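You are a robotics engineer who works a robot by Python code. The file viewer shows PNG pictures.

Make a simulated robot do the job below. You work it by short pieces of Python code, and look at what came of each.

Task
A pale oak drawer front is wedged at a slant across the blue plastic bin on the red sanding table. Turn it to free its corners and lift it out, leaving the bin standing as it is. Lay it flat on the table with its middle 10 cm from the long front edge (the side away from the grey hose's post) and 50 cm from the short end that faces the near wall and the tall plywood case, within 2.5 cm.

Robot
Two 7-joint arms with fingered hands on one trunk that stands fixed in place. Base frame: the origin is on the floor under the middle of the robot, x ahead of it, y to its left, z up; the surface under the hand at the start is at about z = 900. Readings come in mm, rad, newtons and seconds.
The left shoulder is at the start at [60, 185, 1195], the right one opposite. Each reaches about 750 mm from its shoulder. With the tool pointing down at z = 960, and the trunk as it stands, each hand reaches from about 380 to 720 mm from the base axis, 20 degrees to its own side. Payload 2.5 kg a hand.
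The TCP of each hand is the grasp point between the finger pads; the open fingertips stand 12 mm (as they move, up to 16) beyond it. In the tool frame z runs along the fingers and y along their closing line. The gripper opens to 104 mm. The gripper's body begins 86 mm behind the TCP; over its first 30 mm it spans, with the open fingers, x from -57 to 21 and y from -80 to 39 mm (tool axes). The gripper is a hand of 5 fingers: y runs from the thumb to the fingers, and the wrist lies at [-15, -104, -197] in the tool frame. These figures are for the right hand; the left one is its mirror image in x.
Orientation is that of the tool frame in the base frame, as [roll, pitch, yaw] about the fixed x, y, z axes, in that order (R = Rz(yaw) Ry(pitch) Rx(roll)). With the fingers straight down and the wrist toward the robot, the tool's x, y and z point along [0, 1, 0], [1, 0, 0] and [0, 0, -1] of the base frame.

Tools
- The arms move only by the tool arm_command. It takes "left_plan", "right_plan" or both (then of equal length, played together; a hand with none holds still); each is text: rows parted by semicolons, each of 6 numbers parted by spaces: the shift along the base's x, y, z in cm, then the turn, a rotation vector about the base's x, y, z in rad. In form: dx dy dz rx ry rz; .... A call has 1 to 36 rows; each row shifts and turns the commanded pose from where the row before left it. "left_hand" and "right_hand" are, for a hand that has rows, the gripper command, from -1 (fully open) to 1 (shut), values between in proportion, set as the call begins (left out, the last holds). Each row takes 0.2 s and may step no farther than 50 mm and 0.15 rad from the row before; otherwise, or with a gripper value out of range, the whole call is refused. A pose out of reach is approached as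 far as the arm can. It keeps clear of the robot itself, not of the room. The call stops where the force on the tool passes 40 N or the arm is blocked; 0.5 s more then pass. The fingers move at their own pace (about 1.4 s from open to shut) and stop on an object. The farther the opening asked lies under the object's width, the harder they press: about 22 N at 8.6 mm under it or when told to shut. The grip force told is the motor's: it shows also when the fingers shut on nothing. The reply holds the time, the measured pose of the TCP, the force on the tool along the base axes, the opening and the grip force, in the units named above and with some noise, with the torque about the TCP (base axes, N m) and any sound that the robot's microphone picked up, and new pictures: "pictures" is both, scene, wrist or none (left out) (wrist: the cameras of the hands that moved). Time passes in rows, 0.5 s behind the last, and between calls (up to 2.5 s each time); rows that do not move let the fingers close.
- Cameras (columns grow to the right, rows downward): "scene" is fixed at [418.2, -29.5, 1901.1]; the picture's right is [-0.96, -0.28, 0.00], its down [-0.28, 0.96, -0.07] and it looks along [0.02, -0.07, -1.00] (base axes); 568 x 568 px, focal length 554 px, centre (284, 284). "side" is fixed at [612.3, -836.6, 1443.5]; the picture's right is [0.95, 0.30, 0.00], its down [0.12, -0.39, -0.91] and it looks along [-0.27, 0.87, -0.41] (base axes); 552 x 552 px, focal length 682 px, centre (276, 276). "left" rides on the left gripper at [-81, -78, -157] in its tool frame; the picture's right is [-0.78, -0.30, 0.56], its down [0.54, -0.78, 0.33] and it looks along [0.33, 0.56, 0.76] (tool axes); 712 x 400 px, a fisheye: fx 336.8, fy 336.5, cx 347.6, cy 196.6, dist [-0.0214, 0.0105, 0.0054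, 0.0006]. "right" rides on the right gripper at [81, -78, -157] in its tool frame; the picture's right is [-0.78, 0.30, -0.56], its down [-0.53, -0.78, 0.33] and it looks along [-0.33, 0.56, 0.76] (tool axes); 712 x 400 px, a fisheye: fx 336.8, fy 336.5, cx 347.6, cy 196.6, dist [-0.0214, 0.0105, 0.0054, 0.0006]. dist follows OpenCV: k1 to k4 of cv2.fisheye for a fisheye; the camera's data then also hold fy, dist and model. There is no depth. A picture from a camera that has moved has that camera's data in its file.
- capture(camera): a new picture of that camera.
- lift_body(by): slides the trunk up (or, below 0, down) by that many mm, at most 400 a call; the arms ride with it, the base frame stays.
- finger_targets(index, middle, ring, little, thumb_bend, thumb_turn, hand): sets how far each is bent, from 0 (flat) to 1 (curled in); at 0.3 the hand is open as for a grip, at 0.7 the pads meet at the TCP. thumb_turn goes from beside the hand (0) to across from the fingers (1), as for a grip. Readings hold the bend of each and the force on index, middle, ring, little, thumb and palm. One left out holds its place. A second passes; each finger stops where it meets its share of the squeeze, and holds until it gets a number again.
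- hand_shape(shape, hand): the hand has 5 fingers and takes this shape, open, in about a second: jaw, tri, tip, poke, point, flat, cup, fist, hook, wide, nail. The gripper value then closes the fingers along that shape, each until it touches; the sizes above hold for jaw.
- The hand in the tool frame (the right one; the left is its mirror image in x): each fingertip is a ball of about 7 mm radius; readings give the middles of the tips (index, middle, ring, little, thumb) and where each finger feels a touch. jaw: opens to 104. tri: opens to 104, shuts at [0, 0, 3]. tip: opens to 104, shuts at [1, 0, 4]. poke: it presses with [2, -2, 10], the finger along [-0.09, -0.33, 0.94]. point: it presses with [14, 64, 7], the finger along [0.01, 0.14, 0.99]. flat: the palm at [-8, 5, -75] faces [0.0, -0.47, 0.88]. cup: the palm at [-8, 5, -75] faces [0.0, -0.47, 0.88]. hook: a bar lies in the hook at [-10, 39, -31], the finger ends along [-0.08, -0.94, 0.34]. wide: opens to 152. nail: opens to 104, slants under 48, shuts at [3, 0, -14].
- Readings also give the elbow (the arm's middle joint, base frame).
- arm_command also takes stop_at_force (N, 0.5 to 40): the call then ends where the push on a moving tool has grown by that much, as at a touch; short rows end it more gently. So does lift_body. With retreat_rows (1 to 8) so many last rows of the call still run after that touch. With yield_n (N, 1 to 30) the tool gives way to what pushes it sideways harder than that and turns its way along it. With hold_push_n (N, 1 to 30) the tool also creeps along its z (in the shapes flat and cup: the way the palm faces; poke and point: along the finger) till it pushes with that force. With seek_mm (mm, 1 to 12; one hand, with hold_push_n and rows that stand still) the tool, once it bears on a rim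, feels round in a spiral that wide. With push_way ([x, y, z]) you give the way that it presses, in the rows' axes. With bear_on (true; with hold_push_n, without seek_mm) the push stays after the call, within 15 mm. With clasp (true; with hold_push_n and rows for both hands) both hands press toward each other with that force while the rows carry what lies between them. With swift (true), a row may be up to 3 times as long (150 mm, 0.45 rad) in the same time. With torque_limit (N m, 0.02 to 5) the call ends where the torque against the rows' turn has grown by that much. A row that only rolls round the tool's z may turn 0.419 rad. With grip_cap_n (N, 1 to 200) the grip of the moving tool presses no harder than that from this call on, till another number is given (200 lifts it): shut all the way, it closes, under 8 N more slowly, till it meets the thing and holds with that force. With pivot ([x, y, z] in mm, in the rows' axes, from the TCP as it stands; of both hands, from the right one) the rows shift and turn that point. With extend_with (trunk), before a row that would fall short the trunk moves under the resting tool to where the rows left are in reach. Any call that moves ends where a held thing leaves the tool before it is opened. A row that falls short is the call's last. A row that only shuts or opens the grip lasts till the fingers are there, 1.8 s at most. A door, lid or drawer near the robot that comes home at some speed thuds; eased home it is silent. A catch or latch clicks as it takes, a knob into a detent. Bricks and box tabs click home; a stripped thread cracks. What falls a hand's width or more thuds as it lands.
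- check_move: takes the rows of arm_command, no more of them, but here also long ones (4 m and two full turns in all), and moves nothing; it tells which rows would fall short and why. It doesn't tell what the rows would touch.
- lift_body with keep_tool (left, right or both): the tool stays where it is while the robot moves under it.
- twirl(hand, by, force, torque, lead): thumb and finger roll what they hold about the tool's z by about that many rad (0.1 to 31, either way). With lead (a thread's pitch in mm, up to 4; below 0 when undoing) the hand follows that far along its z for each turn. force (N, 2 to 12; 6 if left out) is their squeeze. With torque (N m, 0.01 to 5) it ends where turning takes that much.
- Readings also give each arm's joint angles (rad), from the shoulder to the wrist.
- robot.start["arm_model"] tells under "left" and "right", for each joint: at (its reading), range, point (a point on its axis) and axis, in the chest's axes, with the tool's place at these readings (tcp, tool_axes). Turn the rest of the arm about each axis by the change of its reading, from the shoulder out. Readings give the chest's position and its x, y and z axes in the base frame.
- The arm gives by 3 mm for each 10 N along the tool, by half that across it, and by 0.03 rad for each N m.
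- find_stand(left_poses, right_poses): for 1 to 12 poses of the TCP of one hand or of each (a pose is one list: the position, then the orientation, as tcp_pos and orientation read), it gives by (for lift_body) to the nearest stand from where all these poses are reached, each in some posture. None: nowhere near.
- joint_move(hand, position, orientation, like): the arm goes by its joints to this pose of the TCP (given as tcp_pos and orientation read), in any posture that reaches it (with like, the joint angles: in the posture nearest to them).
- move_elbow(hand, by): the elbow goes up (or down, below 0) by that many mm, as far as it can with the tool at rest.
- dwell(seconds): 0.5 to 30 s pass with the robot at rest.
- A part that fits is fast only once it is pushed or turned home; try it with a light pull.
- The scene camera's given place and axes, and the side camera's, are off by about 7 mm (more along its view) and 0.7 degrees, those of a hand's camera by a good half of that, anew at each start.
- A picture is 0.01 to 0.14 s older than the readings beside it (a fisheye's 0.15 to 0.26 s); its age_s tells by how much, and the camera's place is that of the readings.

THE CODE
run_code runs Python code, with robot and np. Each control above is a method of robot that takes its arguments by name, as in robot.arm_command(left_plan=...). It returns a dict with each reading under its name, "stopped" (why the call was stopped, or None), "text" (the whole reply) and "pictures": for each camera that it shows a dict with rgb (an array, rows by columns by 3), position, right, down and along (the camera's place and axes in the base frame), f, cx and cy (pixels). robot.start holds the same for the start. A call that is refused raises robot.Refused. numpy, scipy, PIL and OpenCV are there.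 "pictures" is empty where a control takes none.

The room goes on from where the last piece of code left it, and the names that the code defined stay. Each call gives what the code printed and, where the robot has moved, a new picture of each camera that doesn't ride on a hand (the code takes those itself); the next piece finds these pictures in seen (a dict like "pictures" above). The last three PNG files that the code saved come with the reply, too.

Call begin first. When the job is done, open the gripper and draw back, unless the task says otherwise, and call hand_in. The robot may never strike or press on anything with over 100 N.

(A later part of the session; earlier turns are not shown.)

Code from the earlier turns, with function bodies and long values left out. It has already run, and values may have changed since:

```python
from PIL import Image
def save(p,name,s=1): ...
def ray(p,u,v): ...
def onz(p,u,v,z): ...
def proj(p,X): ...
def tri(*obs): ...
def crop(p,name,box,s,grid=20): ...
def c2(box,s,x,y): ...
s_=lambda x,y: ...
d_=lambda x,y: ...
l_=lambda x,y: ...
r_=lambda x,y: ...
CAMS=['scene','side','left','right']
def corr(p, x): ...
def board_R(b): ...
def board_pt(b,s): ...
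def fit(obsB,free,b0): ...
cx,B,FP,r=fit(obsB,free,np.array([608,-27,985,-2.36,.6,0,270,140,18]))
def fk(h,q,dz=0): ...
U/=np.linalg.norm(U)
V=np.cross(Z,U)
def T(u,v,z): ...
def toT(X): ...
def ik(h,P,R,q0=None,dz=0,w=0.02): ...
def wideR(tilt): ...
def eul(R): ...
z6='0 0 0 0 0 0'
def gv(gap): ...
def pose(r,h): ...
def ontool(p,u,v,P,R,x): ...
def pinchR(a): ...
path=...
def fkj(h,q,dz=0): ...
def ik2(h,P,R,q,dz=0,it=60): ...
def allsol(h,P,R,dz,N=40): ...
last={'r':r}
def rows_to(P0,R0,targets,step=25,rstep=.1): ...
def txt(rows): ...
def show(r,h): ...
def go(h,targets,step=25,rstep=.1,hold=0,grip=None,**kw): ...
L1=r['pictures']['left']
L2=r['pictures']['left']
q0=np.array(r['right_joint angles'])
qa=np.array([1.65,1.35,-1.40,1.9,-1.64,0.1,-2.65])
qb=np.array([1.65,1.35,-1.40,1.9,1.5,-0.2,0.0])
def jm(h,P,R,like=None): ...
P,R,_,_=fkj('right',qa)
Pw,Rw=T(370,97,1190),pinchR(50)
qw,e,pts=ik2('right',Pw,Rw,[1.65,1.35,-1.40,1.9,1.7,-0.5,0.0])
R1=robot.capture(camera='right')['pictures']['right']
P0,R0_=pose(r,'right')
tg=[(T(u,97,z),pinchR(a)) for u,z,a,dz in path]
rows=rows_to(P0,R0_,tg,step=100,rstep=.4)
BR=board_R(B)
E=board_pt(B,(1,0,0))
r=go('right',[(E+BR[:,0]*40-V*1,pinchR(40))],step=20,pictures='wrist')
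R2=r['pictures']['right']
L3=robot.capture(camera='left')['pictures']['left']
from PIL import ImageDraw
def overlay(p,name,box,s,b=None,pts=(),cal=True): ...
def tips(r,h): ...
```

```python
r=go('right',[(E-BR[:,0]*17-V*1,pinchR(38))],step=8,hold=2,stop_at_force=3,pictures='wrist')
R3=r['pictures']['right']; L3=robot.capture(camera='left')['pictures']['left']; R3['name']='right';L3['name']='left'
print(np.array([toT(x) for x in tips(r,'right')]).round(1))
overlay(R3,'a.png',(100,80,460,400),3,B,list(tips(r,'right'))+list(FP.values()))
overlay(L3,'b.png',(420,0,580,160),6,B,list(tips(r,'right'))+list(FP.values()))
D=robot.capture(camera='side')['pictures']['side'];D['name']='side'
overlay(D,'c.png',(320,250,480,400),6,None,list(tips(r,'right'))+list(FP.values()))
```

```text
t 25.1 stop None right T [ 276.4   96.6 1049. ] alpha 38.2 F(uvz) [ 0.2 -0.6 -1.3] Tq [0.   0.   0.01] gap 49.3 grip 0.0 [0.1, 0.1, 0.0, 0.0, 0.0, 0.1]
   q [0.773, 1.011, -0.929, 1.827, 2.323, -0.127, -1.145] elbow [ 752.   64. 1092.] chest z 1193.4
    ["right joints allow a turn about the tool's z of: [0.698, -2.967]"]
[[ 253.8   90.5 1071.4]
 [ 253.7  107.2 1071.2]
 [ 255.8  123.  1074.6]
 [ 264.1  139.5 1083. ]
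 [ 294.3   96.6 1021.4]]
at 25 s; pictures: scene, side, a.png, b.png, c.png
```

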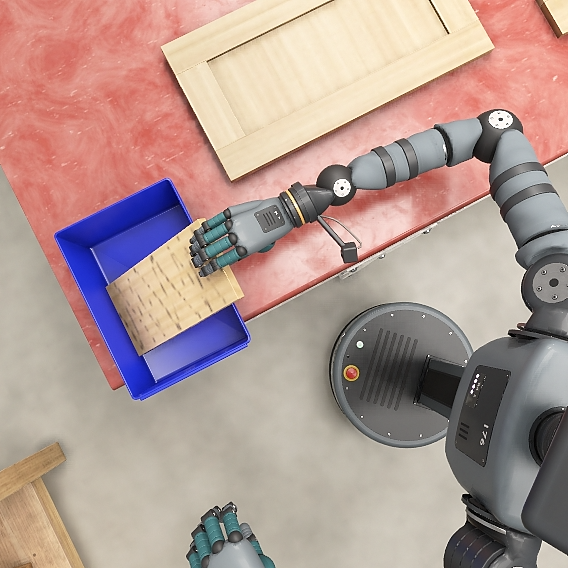

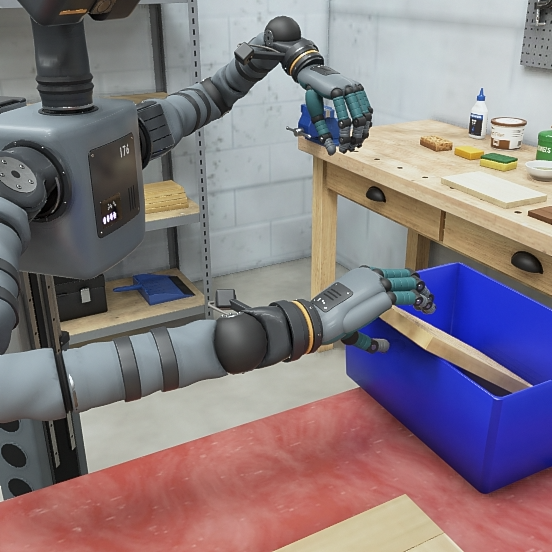

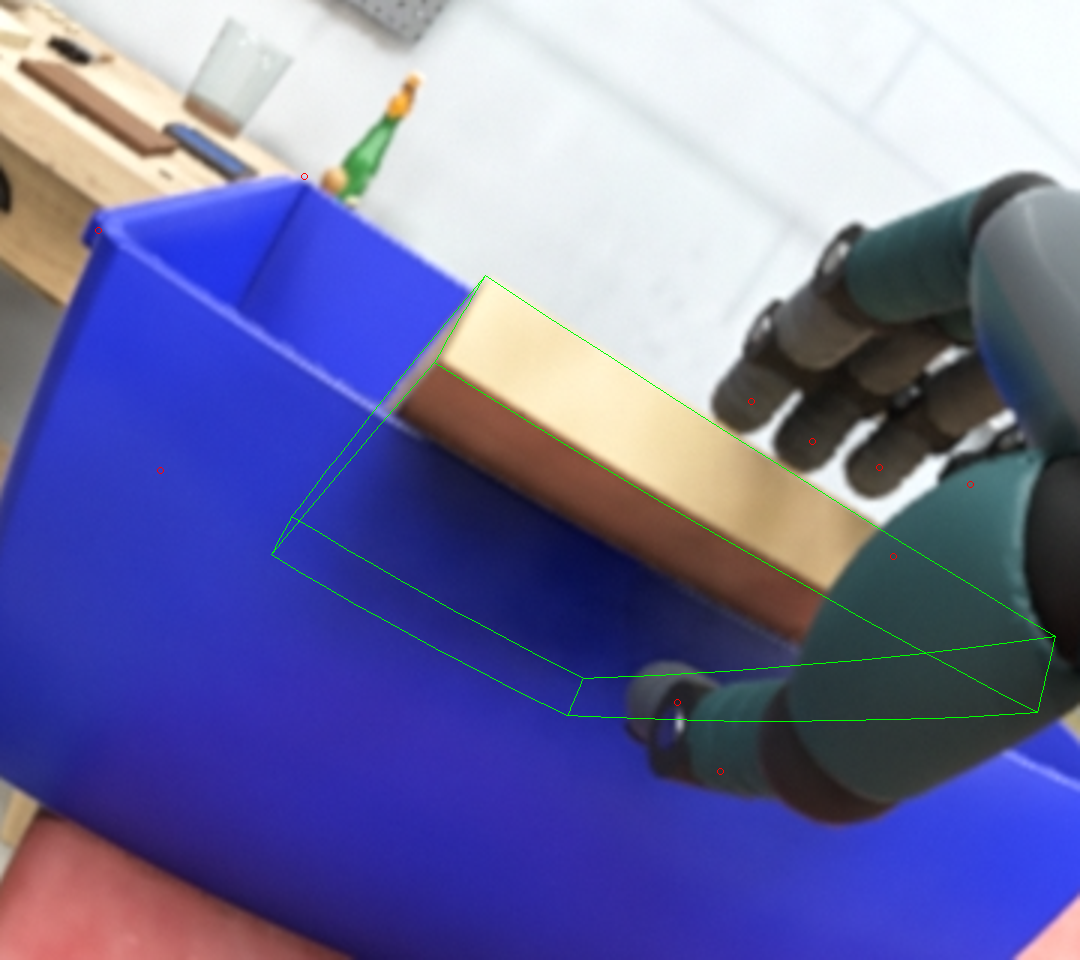

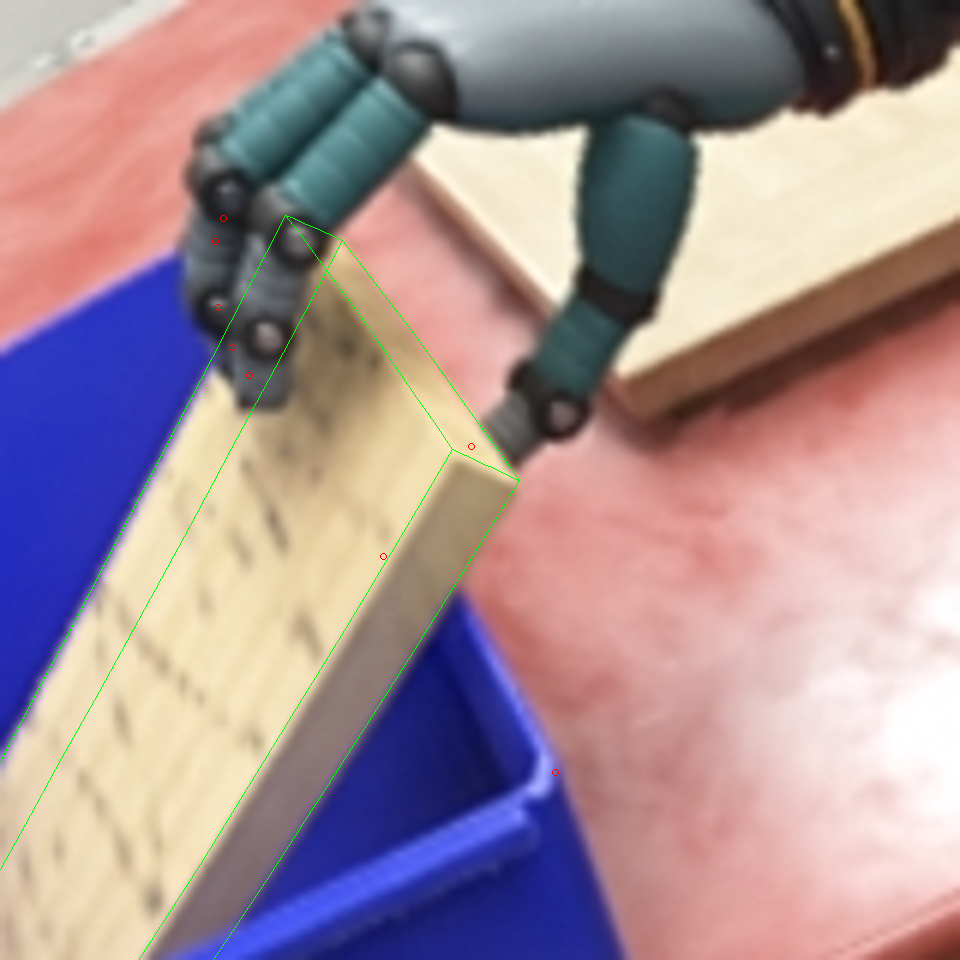

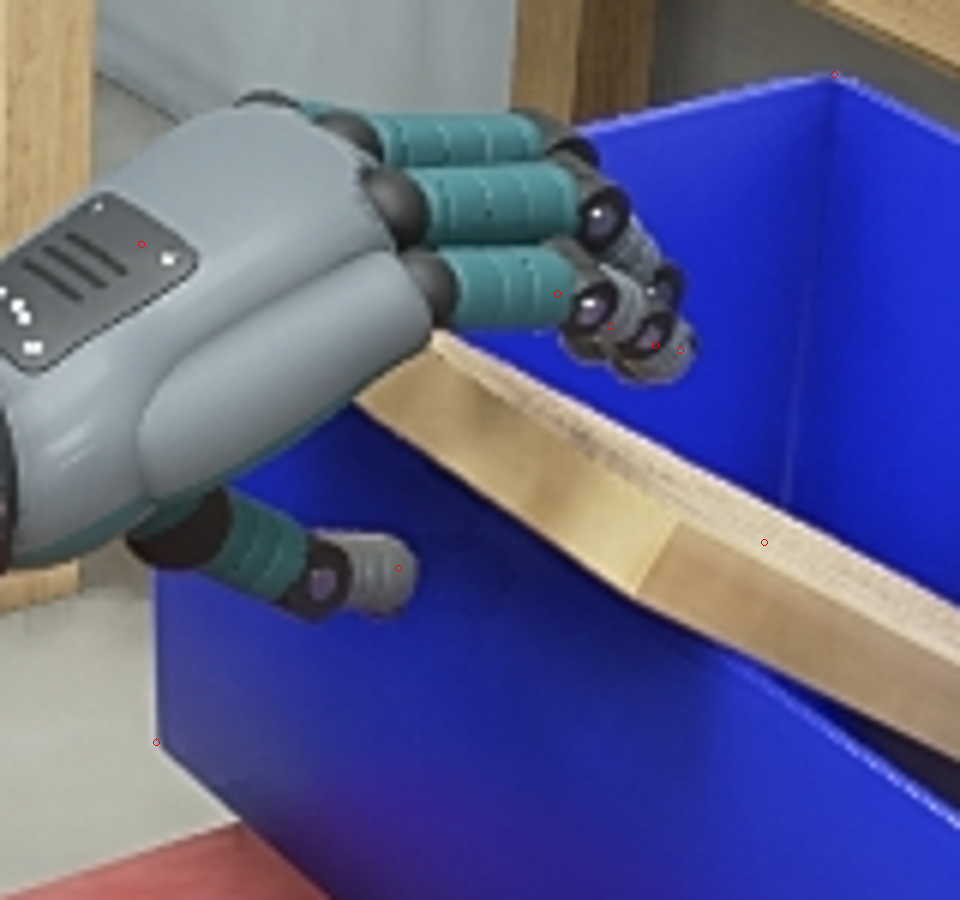

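```python
r=go('right',[(E-BR[:,0]*19-V*1+BR[:,2]*1.0,pinchR(38))],hold=4,grip=gv(26))
print(np.array([toT(x) for x in tips(r,'right')]).round(1))
def cap(c):
    p=robot.capture(camera=c)['pictures'][c]; p['name']=c; return p
D=cap('side'); overlay(D,'a.png',(320,250,480,400),6,None,list(tips(r,'right')))
r=robot.arm_command(right_plan=';'.join([z6]*5),right_hand=1); last['r']=r; show(r,'right'); print(r['text'])
D=cap('side'); overlay(D,'b.png',(320,250,480,400),6,B,list(tips(r,'right')))
R4=cap('right'); overlay(R4,'c.png',(100,80,460,400),3,B,list(tips(r,'right'))+list(FP.values()))
```

```text
t 26.6 stop None right T [ 272.8   98.3 1049.6] alpha 37.8 F(uvz) [-0.4  0.2 -0.3] Tq [ 0.    0.   -0.01] gap 25.0 grip 0.0 [0.0, 0.1, 0.0, 0.0, 0.0, 0.0]
   q [0.778, 1.0, -0.935, 1.824, 2.314, -0.11, -1.145] elbow [ 746.   68. 1088.] chest z 1193.4
    ["right joints allow a turn about the tool's z of: [0.698, -2.967]"]
[[ 257.9   91.4 1062.2]
 [ 257.8  109.6 1061.9]
 [ 259.8  125.1 1066.3]
 [ 268.6  139.9 1074. ]
 [ 282.6   98.  1034.5]]
t 28.3 stop None right T [ 273.4   95.7 1050. ] alpha 37.9 F(uvz) [-2.2  0.2  0.7] Tq [0.16 0.05 0.12] gap 11.6 grip 22.3 [10.2, 6.5, 3.7, 1.4, 19.6, 0.0]
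   q [0.778, 0.998, -0.934, 1.826, 2.313, -0.113, -1.148] elbow [ 748.   65. 1089.] chest z 1193.6
time_s: 28.3
left_tcp_pos: [388.4, 230.0, 1179.3]
left_orientation: [2.844, -0.002, 0.977]
left_contact_force: [-0.8, 0.0, 0.5]
left_mean force: [0.02, 0.03, -0.1]
left_wrist_torque: [-0.01, -0.01, 0.02]
left_finger_gap: 19.2
left_finger_force: 0.0
left_shape: jaw
left_bend: [0.64, 0.63, 0.63, 0.63, 0.62, 1.0]
left_finger forces: [0.1, 0.1, 0.1, 0.0, 0.0, 0.1]
left_fingertips: [[-6.2, 15.7, 4.2], [12.0, 16.1, 4.0], [28.2, 17.3, 1.0], [43.4, 17.8, -11.8], [-0.6, -17.1, 2.6]]
left_joint angles: [1.904, 1.552, -1.278, 2.14, 1.861, -1.14, 0.089]
left_elbow: [82.3, 454.5, 1206.4]
right_tcp_pos: [536.7, -89.2, 1050.0]
right_orientation: [2.232, 0.007, 2.358]
right_contact_force: [1.7, 1.4, 0.7]
right_mean force: [0.9, 0.4, 1.39]
right_wrist_torque: [-0.08, -0.15, 0.12]
right_finger_gap: 11.6
right_finger_force: 22.3
right_shape: jaw
right_bend: [0.65, 0.65, 0.65, 0.67, 0.65, 1.0]
right_finger forces: [10.2, 6.5, 3.7, 1.4, 19.6, 0.0]
right_fingertips: [[4.9, 14.2, 3.6], [-11.6, 14.2, 3.0], [-27.4, 13.5, -0.3], [-43.2, 12.4, -12.3], [-0.1, -13.4, 3.3]]
right_touch: [[5.0, 9.8, 3.9], [-10.7, 9.7, 4.0], [-28.1, 8.4, 0.5], [-42.6, 8.4, -12.7], [0.0, -8.7, 3.4]]
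right_joint angles: [0.778, 0.998, -0.934, 1.826, 2.313, -0.113, -1.148]
right_elbow: [180.1, -403.7, 1089.4]
right joints allow a turn about the tool's z of: [0.698, -2.967]
trunk travel left (down, up): [-750.0, 100.0]
chest position: [3.7, 0.9, 1193.6]
chest axes: [[1.0, 0.0, -0.003], [0.0, 1.0, -0.0007], [0.003, 0.0007, 1.0]]
at 28 s; pictures: scene, side, a.png, b.png, c.png
```

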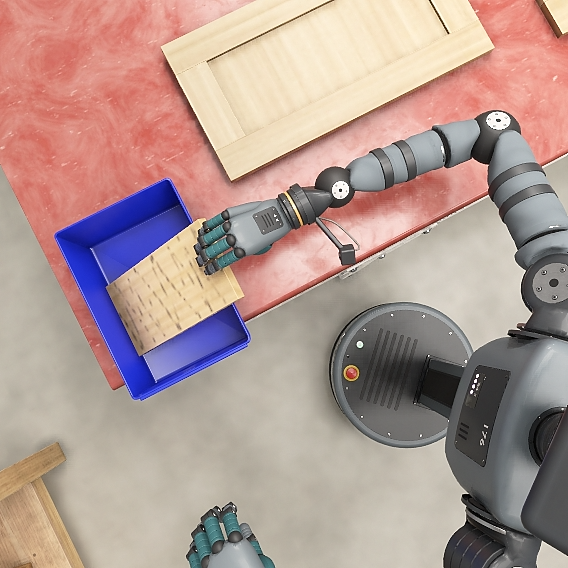

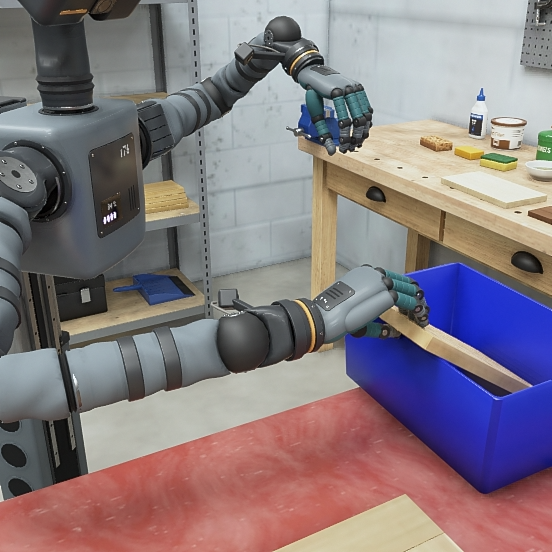

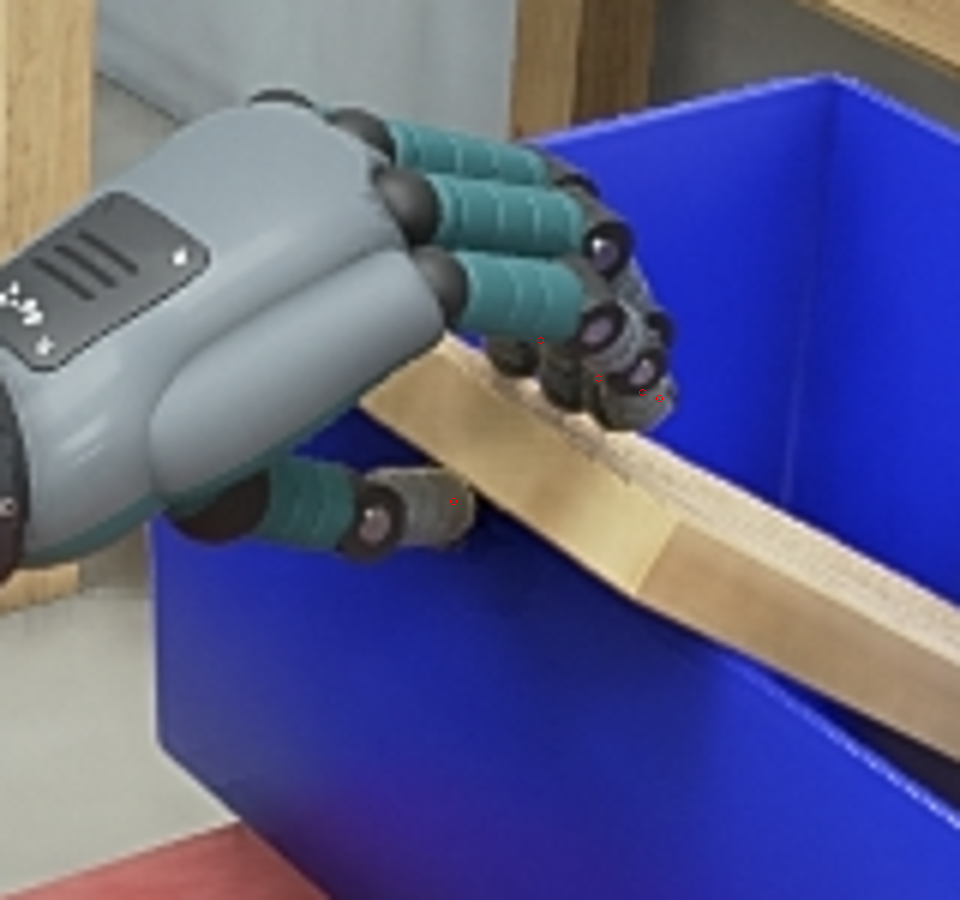

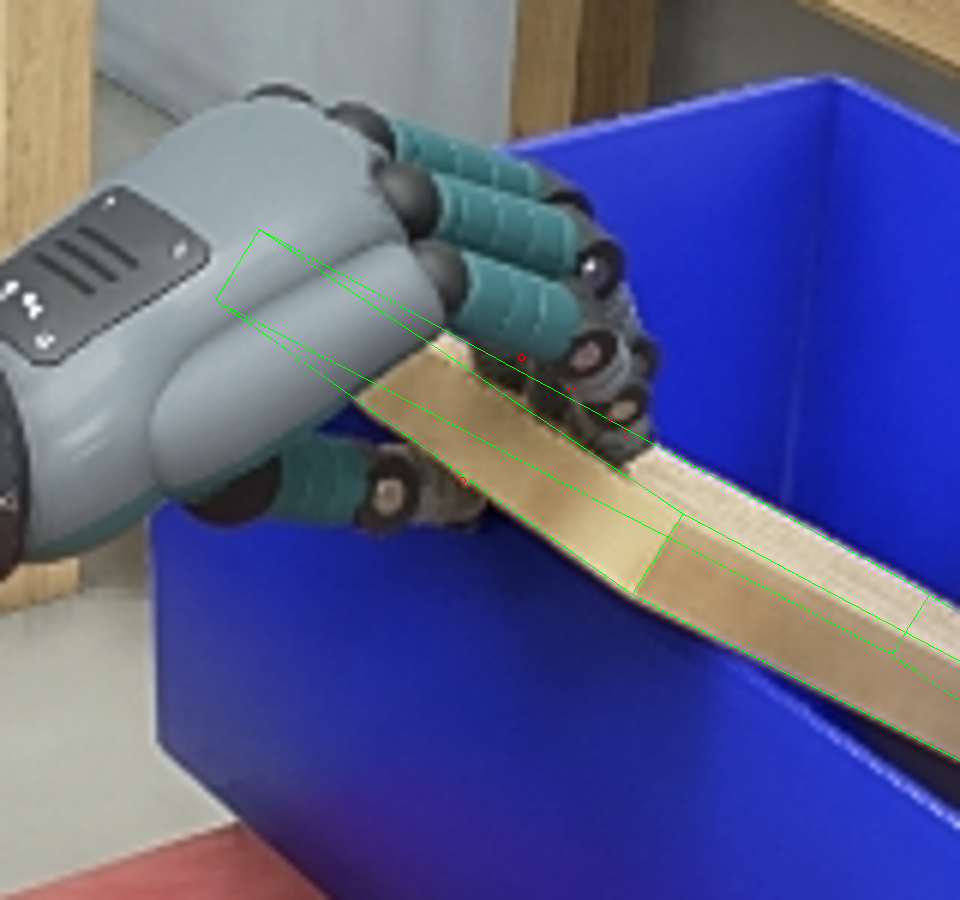

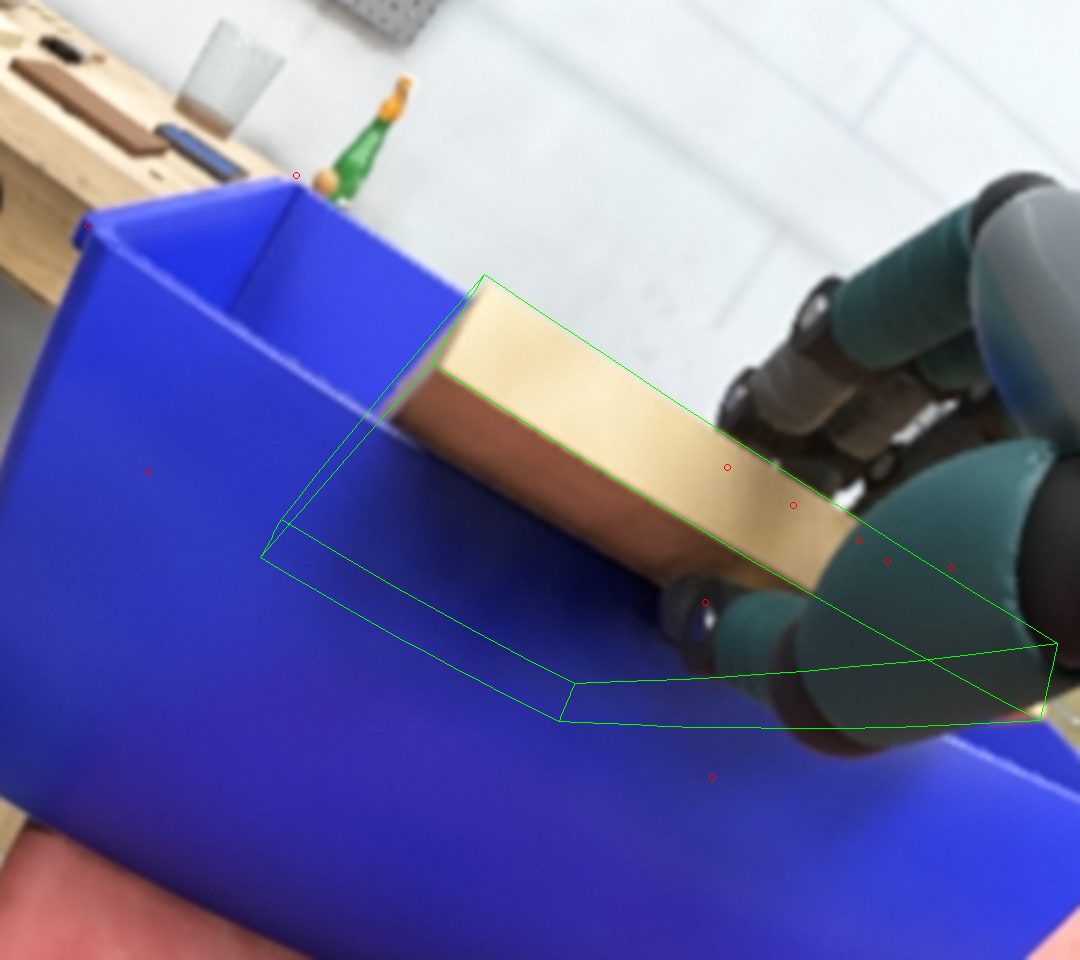

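```python
def gp(th,ue,ze=904.4,s=237.,v=97.):
    t=np.radians(th); return T(ue+s*np.cos(t)-9*np.sin(t),v,ze+s*np.sin(t)+9*np.cos(t))
print(toT(gp(35.2,85.4)))
def mf(r,h):
    k=h+'_mean force'
    if k in r: F=np.array(r[k]); print('   meanF uvz',np.array([F@U,F@V,F[2]]).round(2),'touch',r.get(h+'_touch'))
r=go('right',[(gp(40,88),pinchR(42)),(gp(45,91),pinchR(46))],step=4,hold=3); mf(r,'right')
def views(box_r=(100,80,460,400),box_l=(340,0,640,260),b=None):
    global Rn,Ln
    Rn=cap('right'); Ln=cap('left')
    overlay(Rn,'a.png',box_r,2.5,b,list(FP.values())); overlay(Ln,'b.png',box_l,3,b,list(FP.values()))
def held(th,P,s=237.):
    b=B.copy(); b[4]=np.radians(th); b[3]=np.arctan2(U[1],U[0]); b[5]=0; b[:3]=P-board_R(b)[:,0]*(s-B[6]/2)+V*1; return b
views(b=held(45,pose(r,'right')[0]))
```

```text
[ 273.875   97.    1048.369]
t 31.1 stop None right T [ 251.4   98.9 1077. ] alpha 45.8 F(uvz) [-0.6  0.2 -2.7] Tq [ 0.09 -0.02  0.12] gap 10.9 grip 22.1 [9.7, 5.6, 2.8, 0.7, 20.8, 0.0]
   q [1.559, 1.011, -1.724, 1.803, 2.368, 0.012, -0.834] elbow [ 719.   94. 1190.] chest z 1193.6
    ["right joints allow a turn about the tool's z of: [0.524, -2.793]"]
   meanF uvz [-0.34 -0.27 -2.31] touch [[5.2, 9.9, 3.6], [-11.2, 8.8, 4.3], [-27.5, 8.0, -0.8], [-43.1, 7.6, -11.9], [-0.2, -8.5, 2.9]]
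at 31 s; pictures: scene, side, a.png, b.png
```

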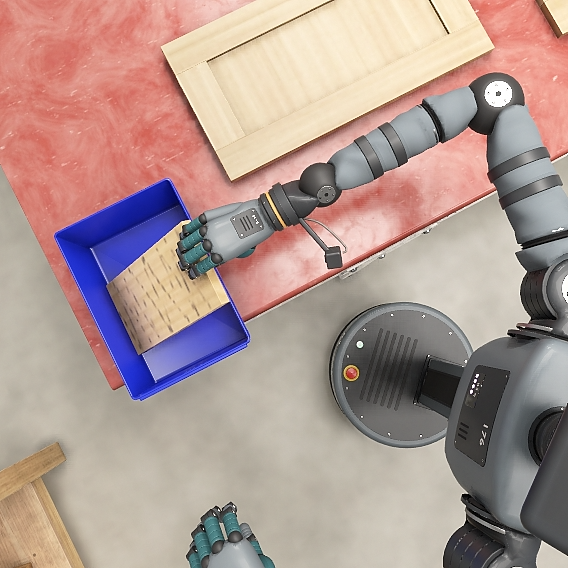

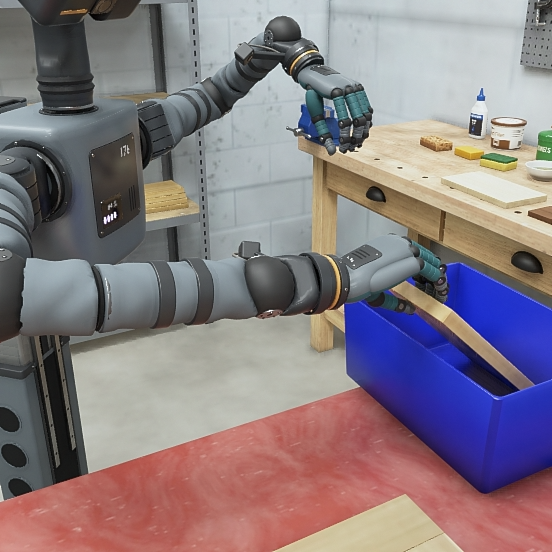

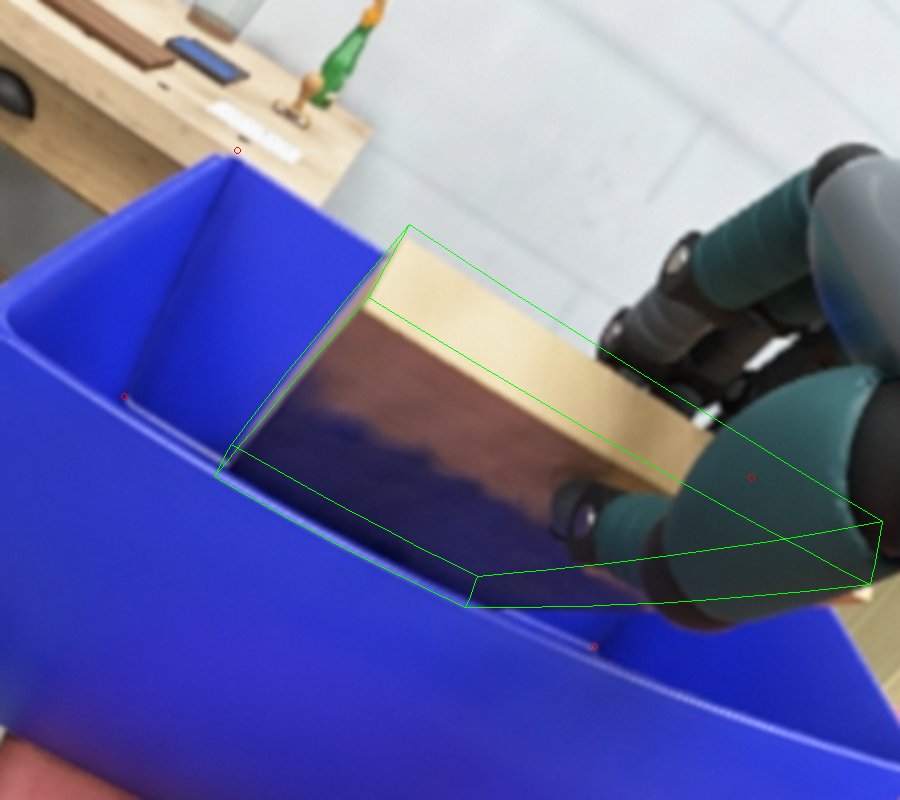

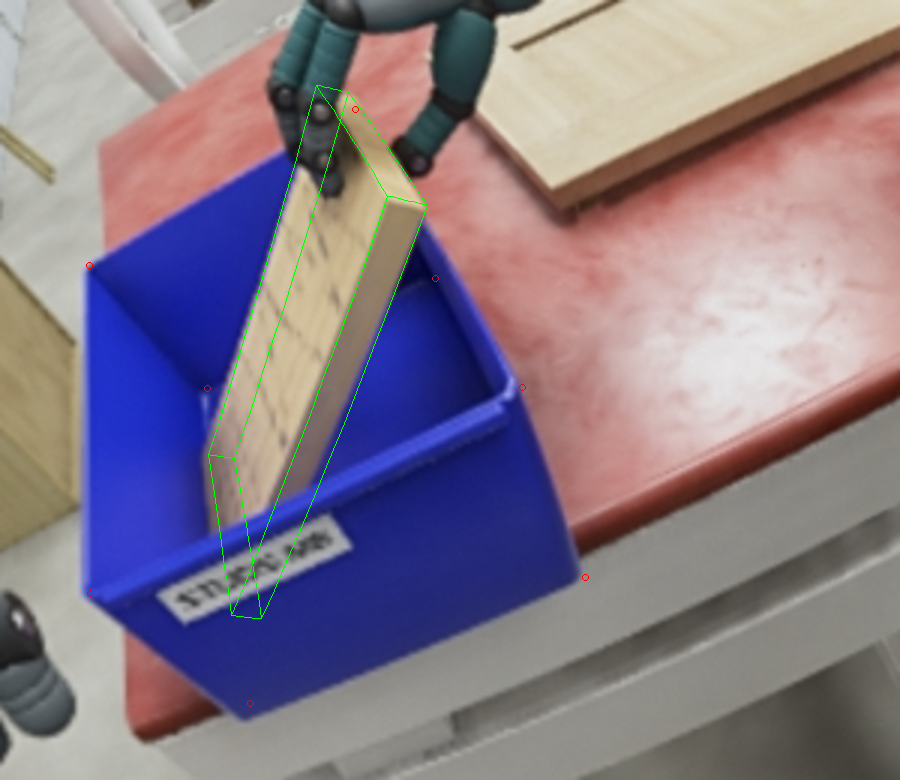

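```python
r=go('right',[(gp(50,96),pinchR(51)),(gp(55,102),pinchR(56)),(gp(60,108),pinchR(61)),(gp(65,115),pinchR(66))],step=6,hold=3); mf(r,'right')
views(b=held(65,pose(r,'right')[0]))
```

```text
t 34.6 stop None right T [ 205.7   96.1 1123.7] alpha 65.8 F(uvz) [ 0.   0.6 -3.4] Tq [0.02 0.06 0.03] gap 11.0 grip 22.1 [11.0, 6.5, 2.5, 0.2, 21.3, 0.1]
   q [2.129, 0.613, -2.183, 1.504, 2.3, -0.298, -0.29] elbow [ 638.   69. 1306.] chest z 1194.8
    ["right joints allow a turn about the tool's z of: [0.175, -1.047]"]
   meanF uvz [-0.26  0.3  -2.69] touch [[5.3, 10.2, 4.5], [-11.5, 8.9, 3.8], [-26.5, 7.7, -0.6], None, [0.3, -9.1, 2.8]]
at 35 s; pictures: scene, side, a.png, b.png
```

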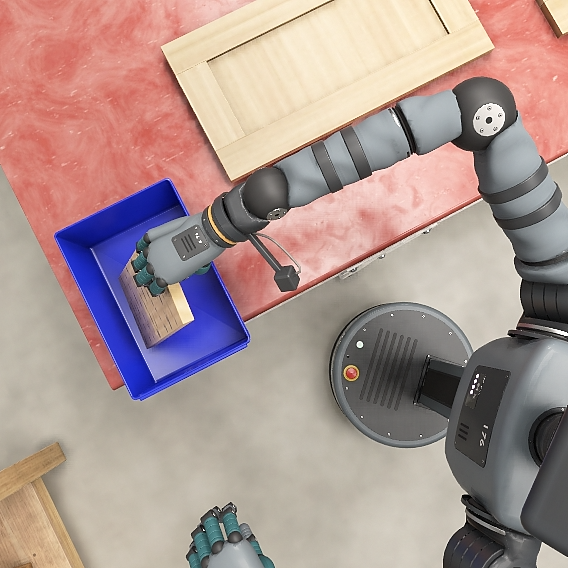

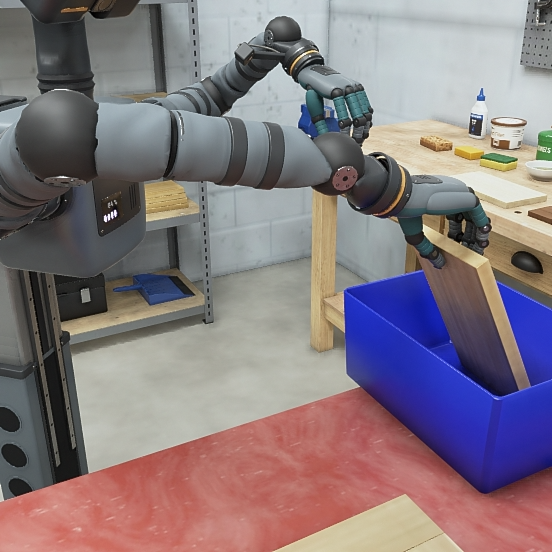

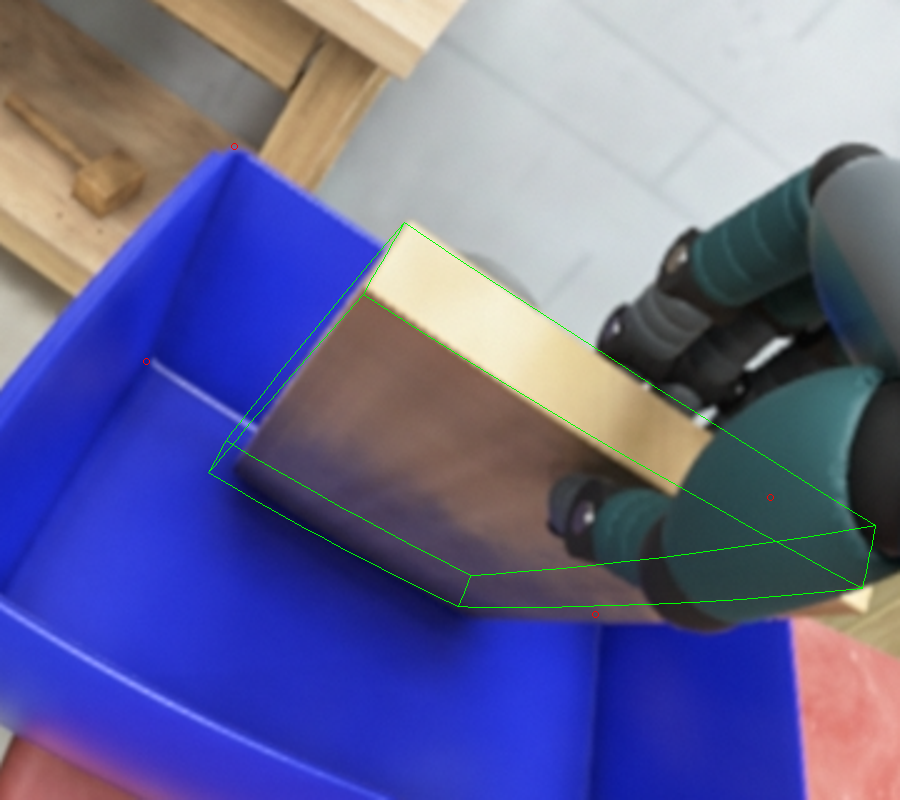

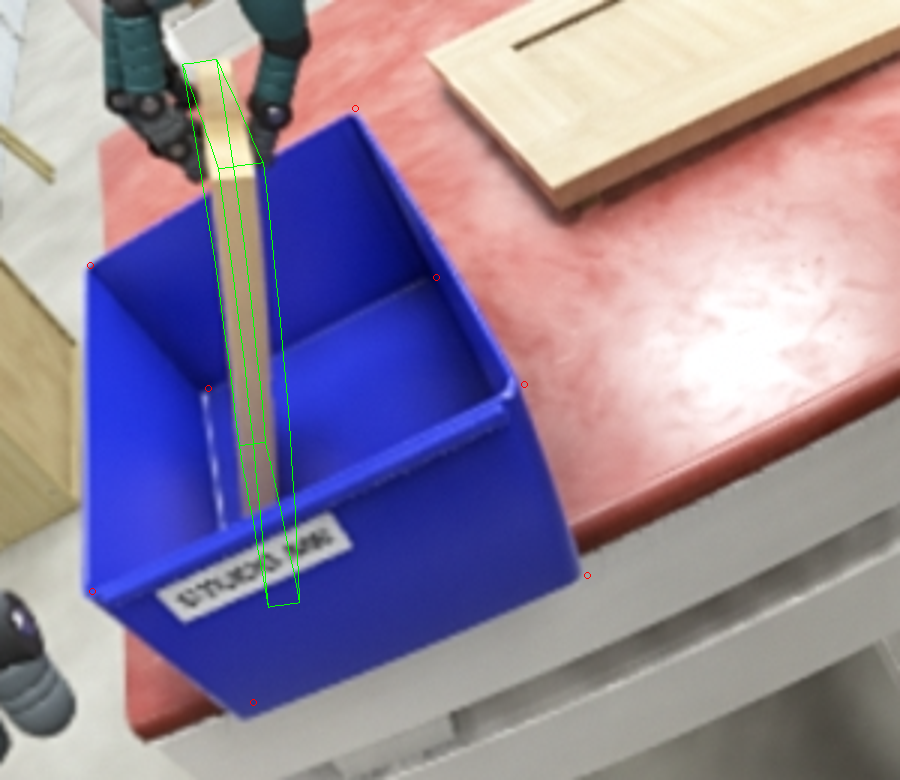

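```python
r=go('right',[(gp(70,130),pinchR(71)),(gp(75,148),pinchR(76)),(gp(80,167),pinchR(81)),(gp(85,186),pinchR(85))],step=4,rstep=.022,hold=3); mf(r,'right')
r=go('right',[(T(197,97,1158),pinchR(87))],step=3,hold=4); mf(r,'right')
views(b=held(88,pose(r,'right')[0]))
```

```text
t 38.7 stop None right T [ 199.5   98.8 1142.1] alpha 85.3 F(uvz) [-0.4 -1.  -1. ] Tq [ 0.    0.11 -0.03] gap 10.8 grip 21.9 [11.8, 5.6, 1.6, 0.4, 19.6, 0.1]
   q [2.115, 0.346, -2.093, 1.058, 2.339, -0.857, -0.271] elbow [ 568.   40. 1318.] chest z 1194.6
    ["right joints allow a turn about the tool's z of: [1.745, -0.524]"]
   meanF uvz [-0.37  0.26 -1.3 ] touch [[5.9, 9.9, 4.3], [-10.5, 8.9, 3.9], [-26.9, 6.5, -0.1], [-42.7, 4.3, -11.3], [0.3, -9.1, 2.8]]
t 40.8 stop None right T [ 196.6   95.5 1156.7] alpha 87.0 F(uvz) [-0.3 -0.3 -5.5] Tq [-0.02 -0.04  0.  ] gap 10.5 grip 21.8 [11.3, 5.0, 1.8, 1.1, 19.6, 0.0]
   q [2.112, 0.297, -2.061, 0.949, 2.358, -0.96, -0.3] elbow [ 560.   29. 1321.] chest z 1192.6
    ["right joints allow a turn about the tool's z of: [1.571, -0.349]"]
   meanF uvz [ 0.01  0.12 -4.46] touch [[6.0, 9.8, 4.2], [-9.5, 8.3, 3.8], [-27.3, 6.7, 0.1], [-41.0, 5.6, -12.2], [-0.4, -8.4, 3.0]]
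at 41 s; pictures: scene, side, a.png, b.png
```

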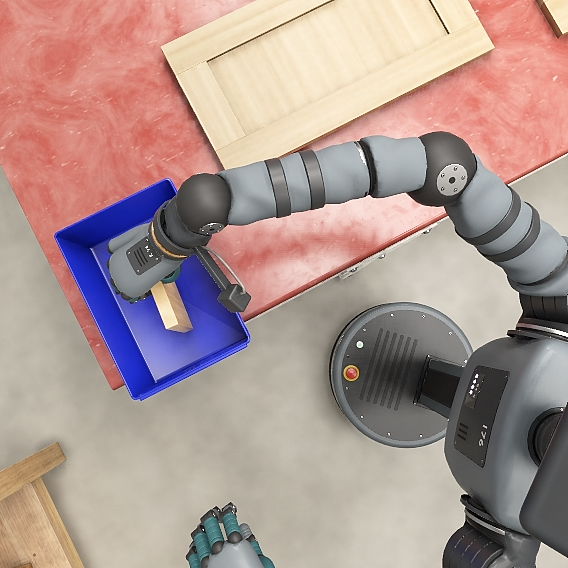

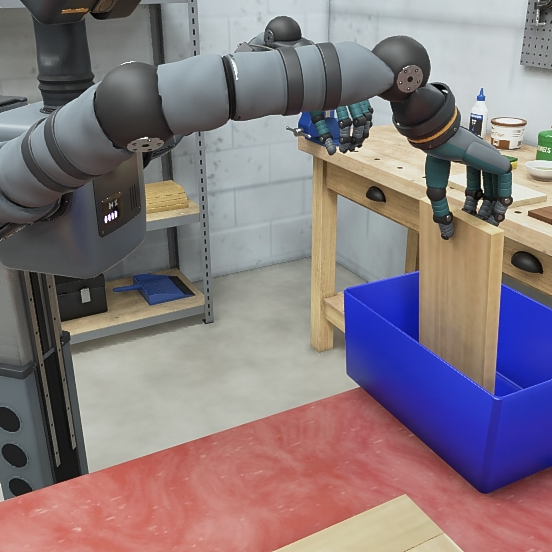

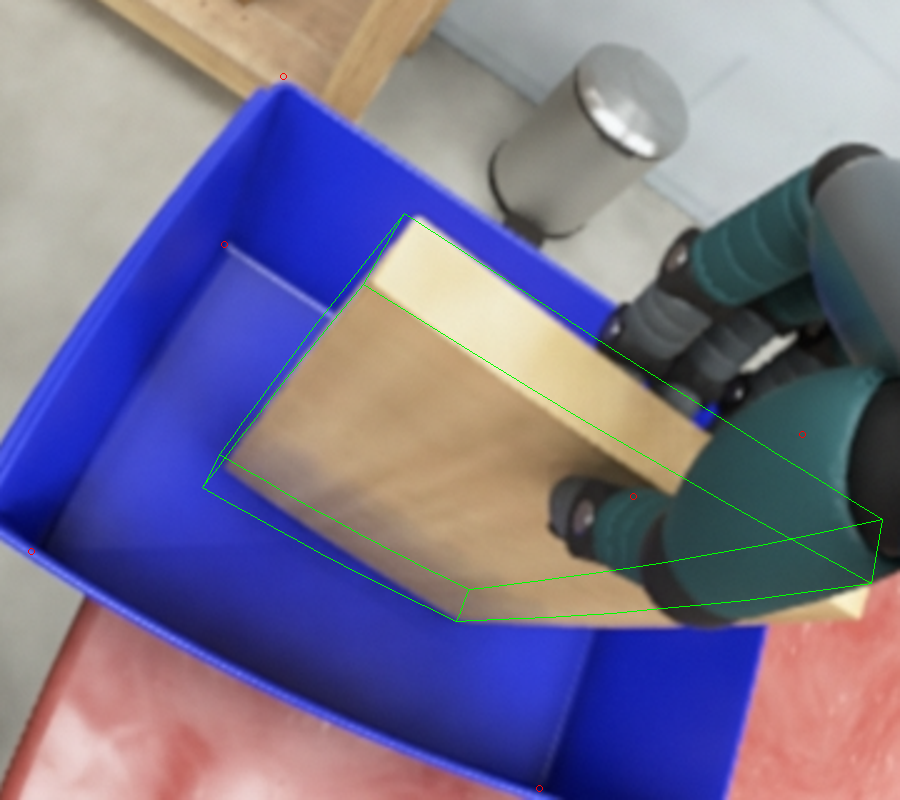

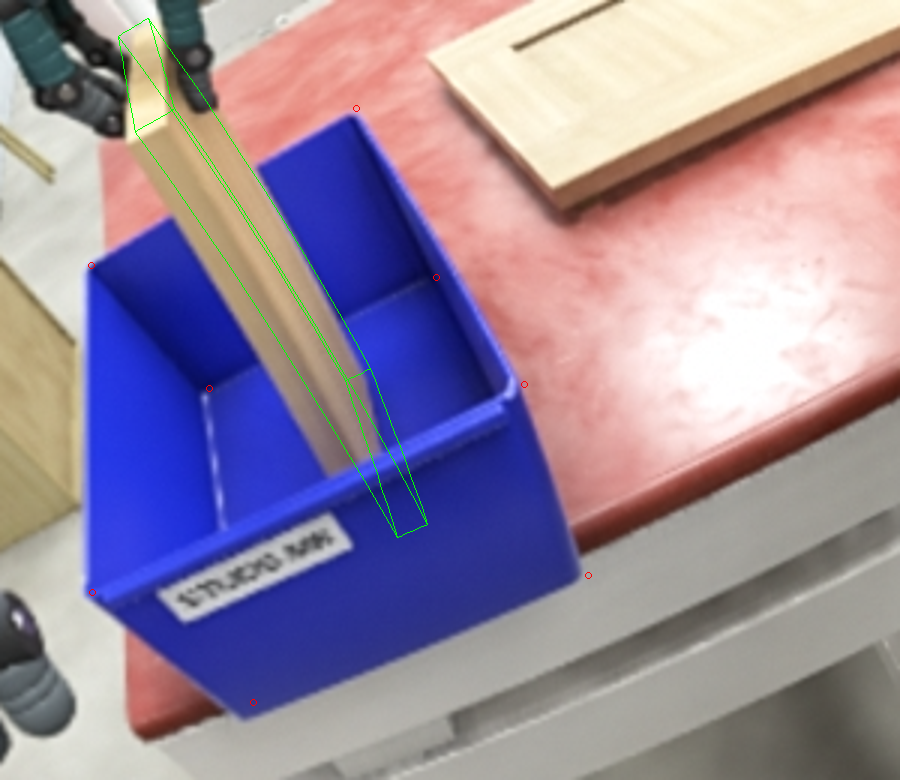

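```python
r=robot.lift_body(by=98); last['r']=r; show(r,'right'); print(r['trunk travel left (down, up)'], r['right_touch'])
r=go('right',[(T(208,97,1300),pinchR(84))],step=8,hold=2); mf(r,'right')
views(b=held(88,pose(r,'right')[0]),box_l=(300,0,640,300))
```

```text
t 42.6 stop None right T [ 196.4   97.9 1255. ] alpha 87.0 F(uvz) [ 0.8 -0.  -4.5] Tq [-0.01 -0.06  0.  ] gap 9.9 grip 22.1 [10.7, 5.0, 1.9, 1.8, 19.9, 0.0]
   q [2.115, 0.293, -2.075, 0.948, 2.374, -0.956, -0.307] elbow [ 558.   32. 1422.] chest z 1291.3
[-848.0, 2.0] [[6.8, 11.0, 4.0], [-10.0, 8.8, 3.8], [-27.1, 7.2, -0.4], [-42.1, 4.8, -12.8], [-0.4, -8.2, 2.7]]
t 44.5 stop None right T [ 208.5   95.5 1301.5] alpha 84.2 F(uvz) [ 1.  -0.1 -4.7] Tq [-0.02 -0.04  0.02] gap 10.2 grip 21.4 [11.4, 5.3, 1.7, 1.7, 20.4, 0.0]
   q [2.19, 0.344, -2.026, 0.974, 2.36, -1.0, -0.283] elbow [ 577.   33. 1436.] chest z 1291.3
    ["right joints allow a turn about the tool's z of: [1.745, -0.349]"]
   meanF uvz [ 0.38  0.14 -4.69] touch [[7.3, 10.4, 3.7], [-10.0, 9.9, 3.7], [-27.1, 6.2, 0.2], [-42.9, 6.4, -12.0], [0.0, -8.2, 3.0]]
at 45 s; pictures: scene, side, a.png, b.png
```

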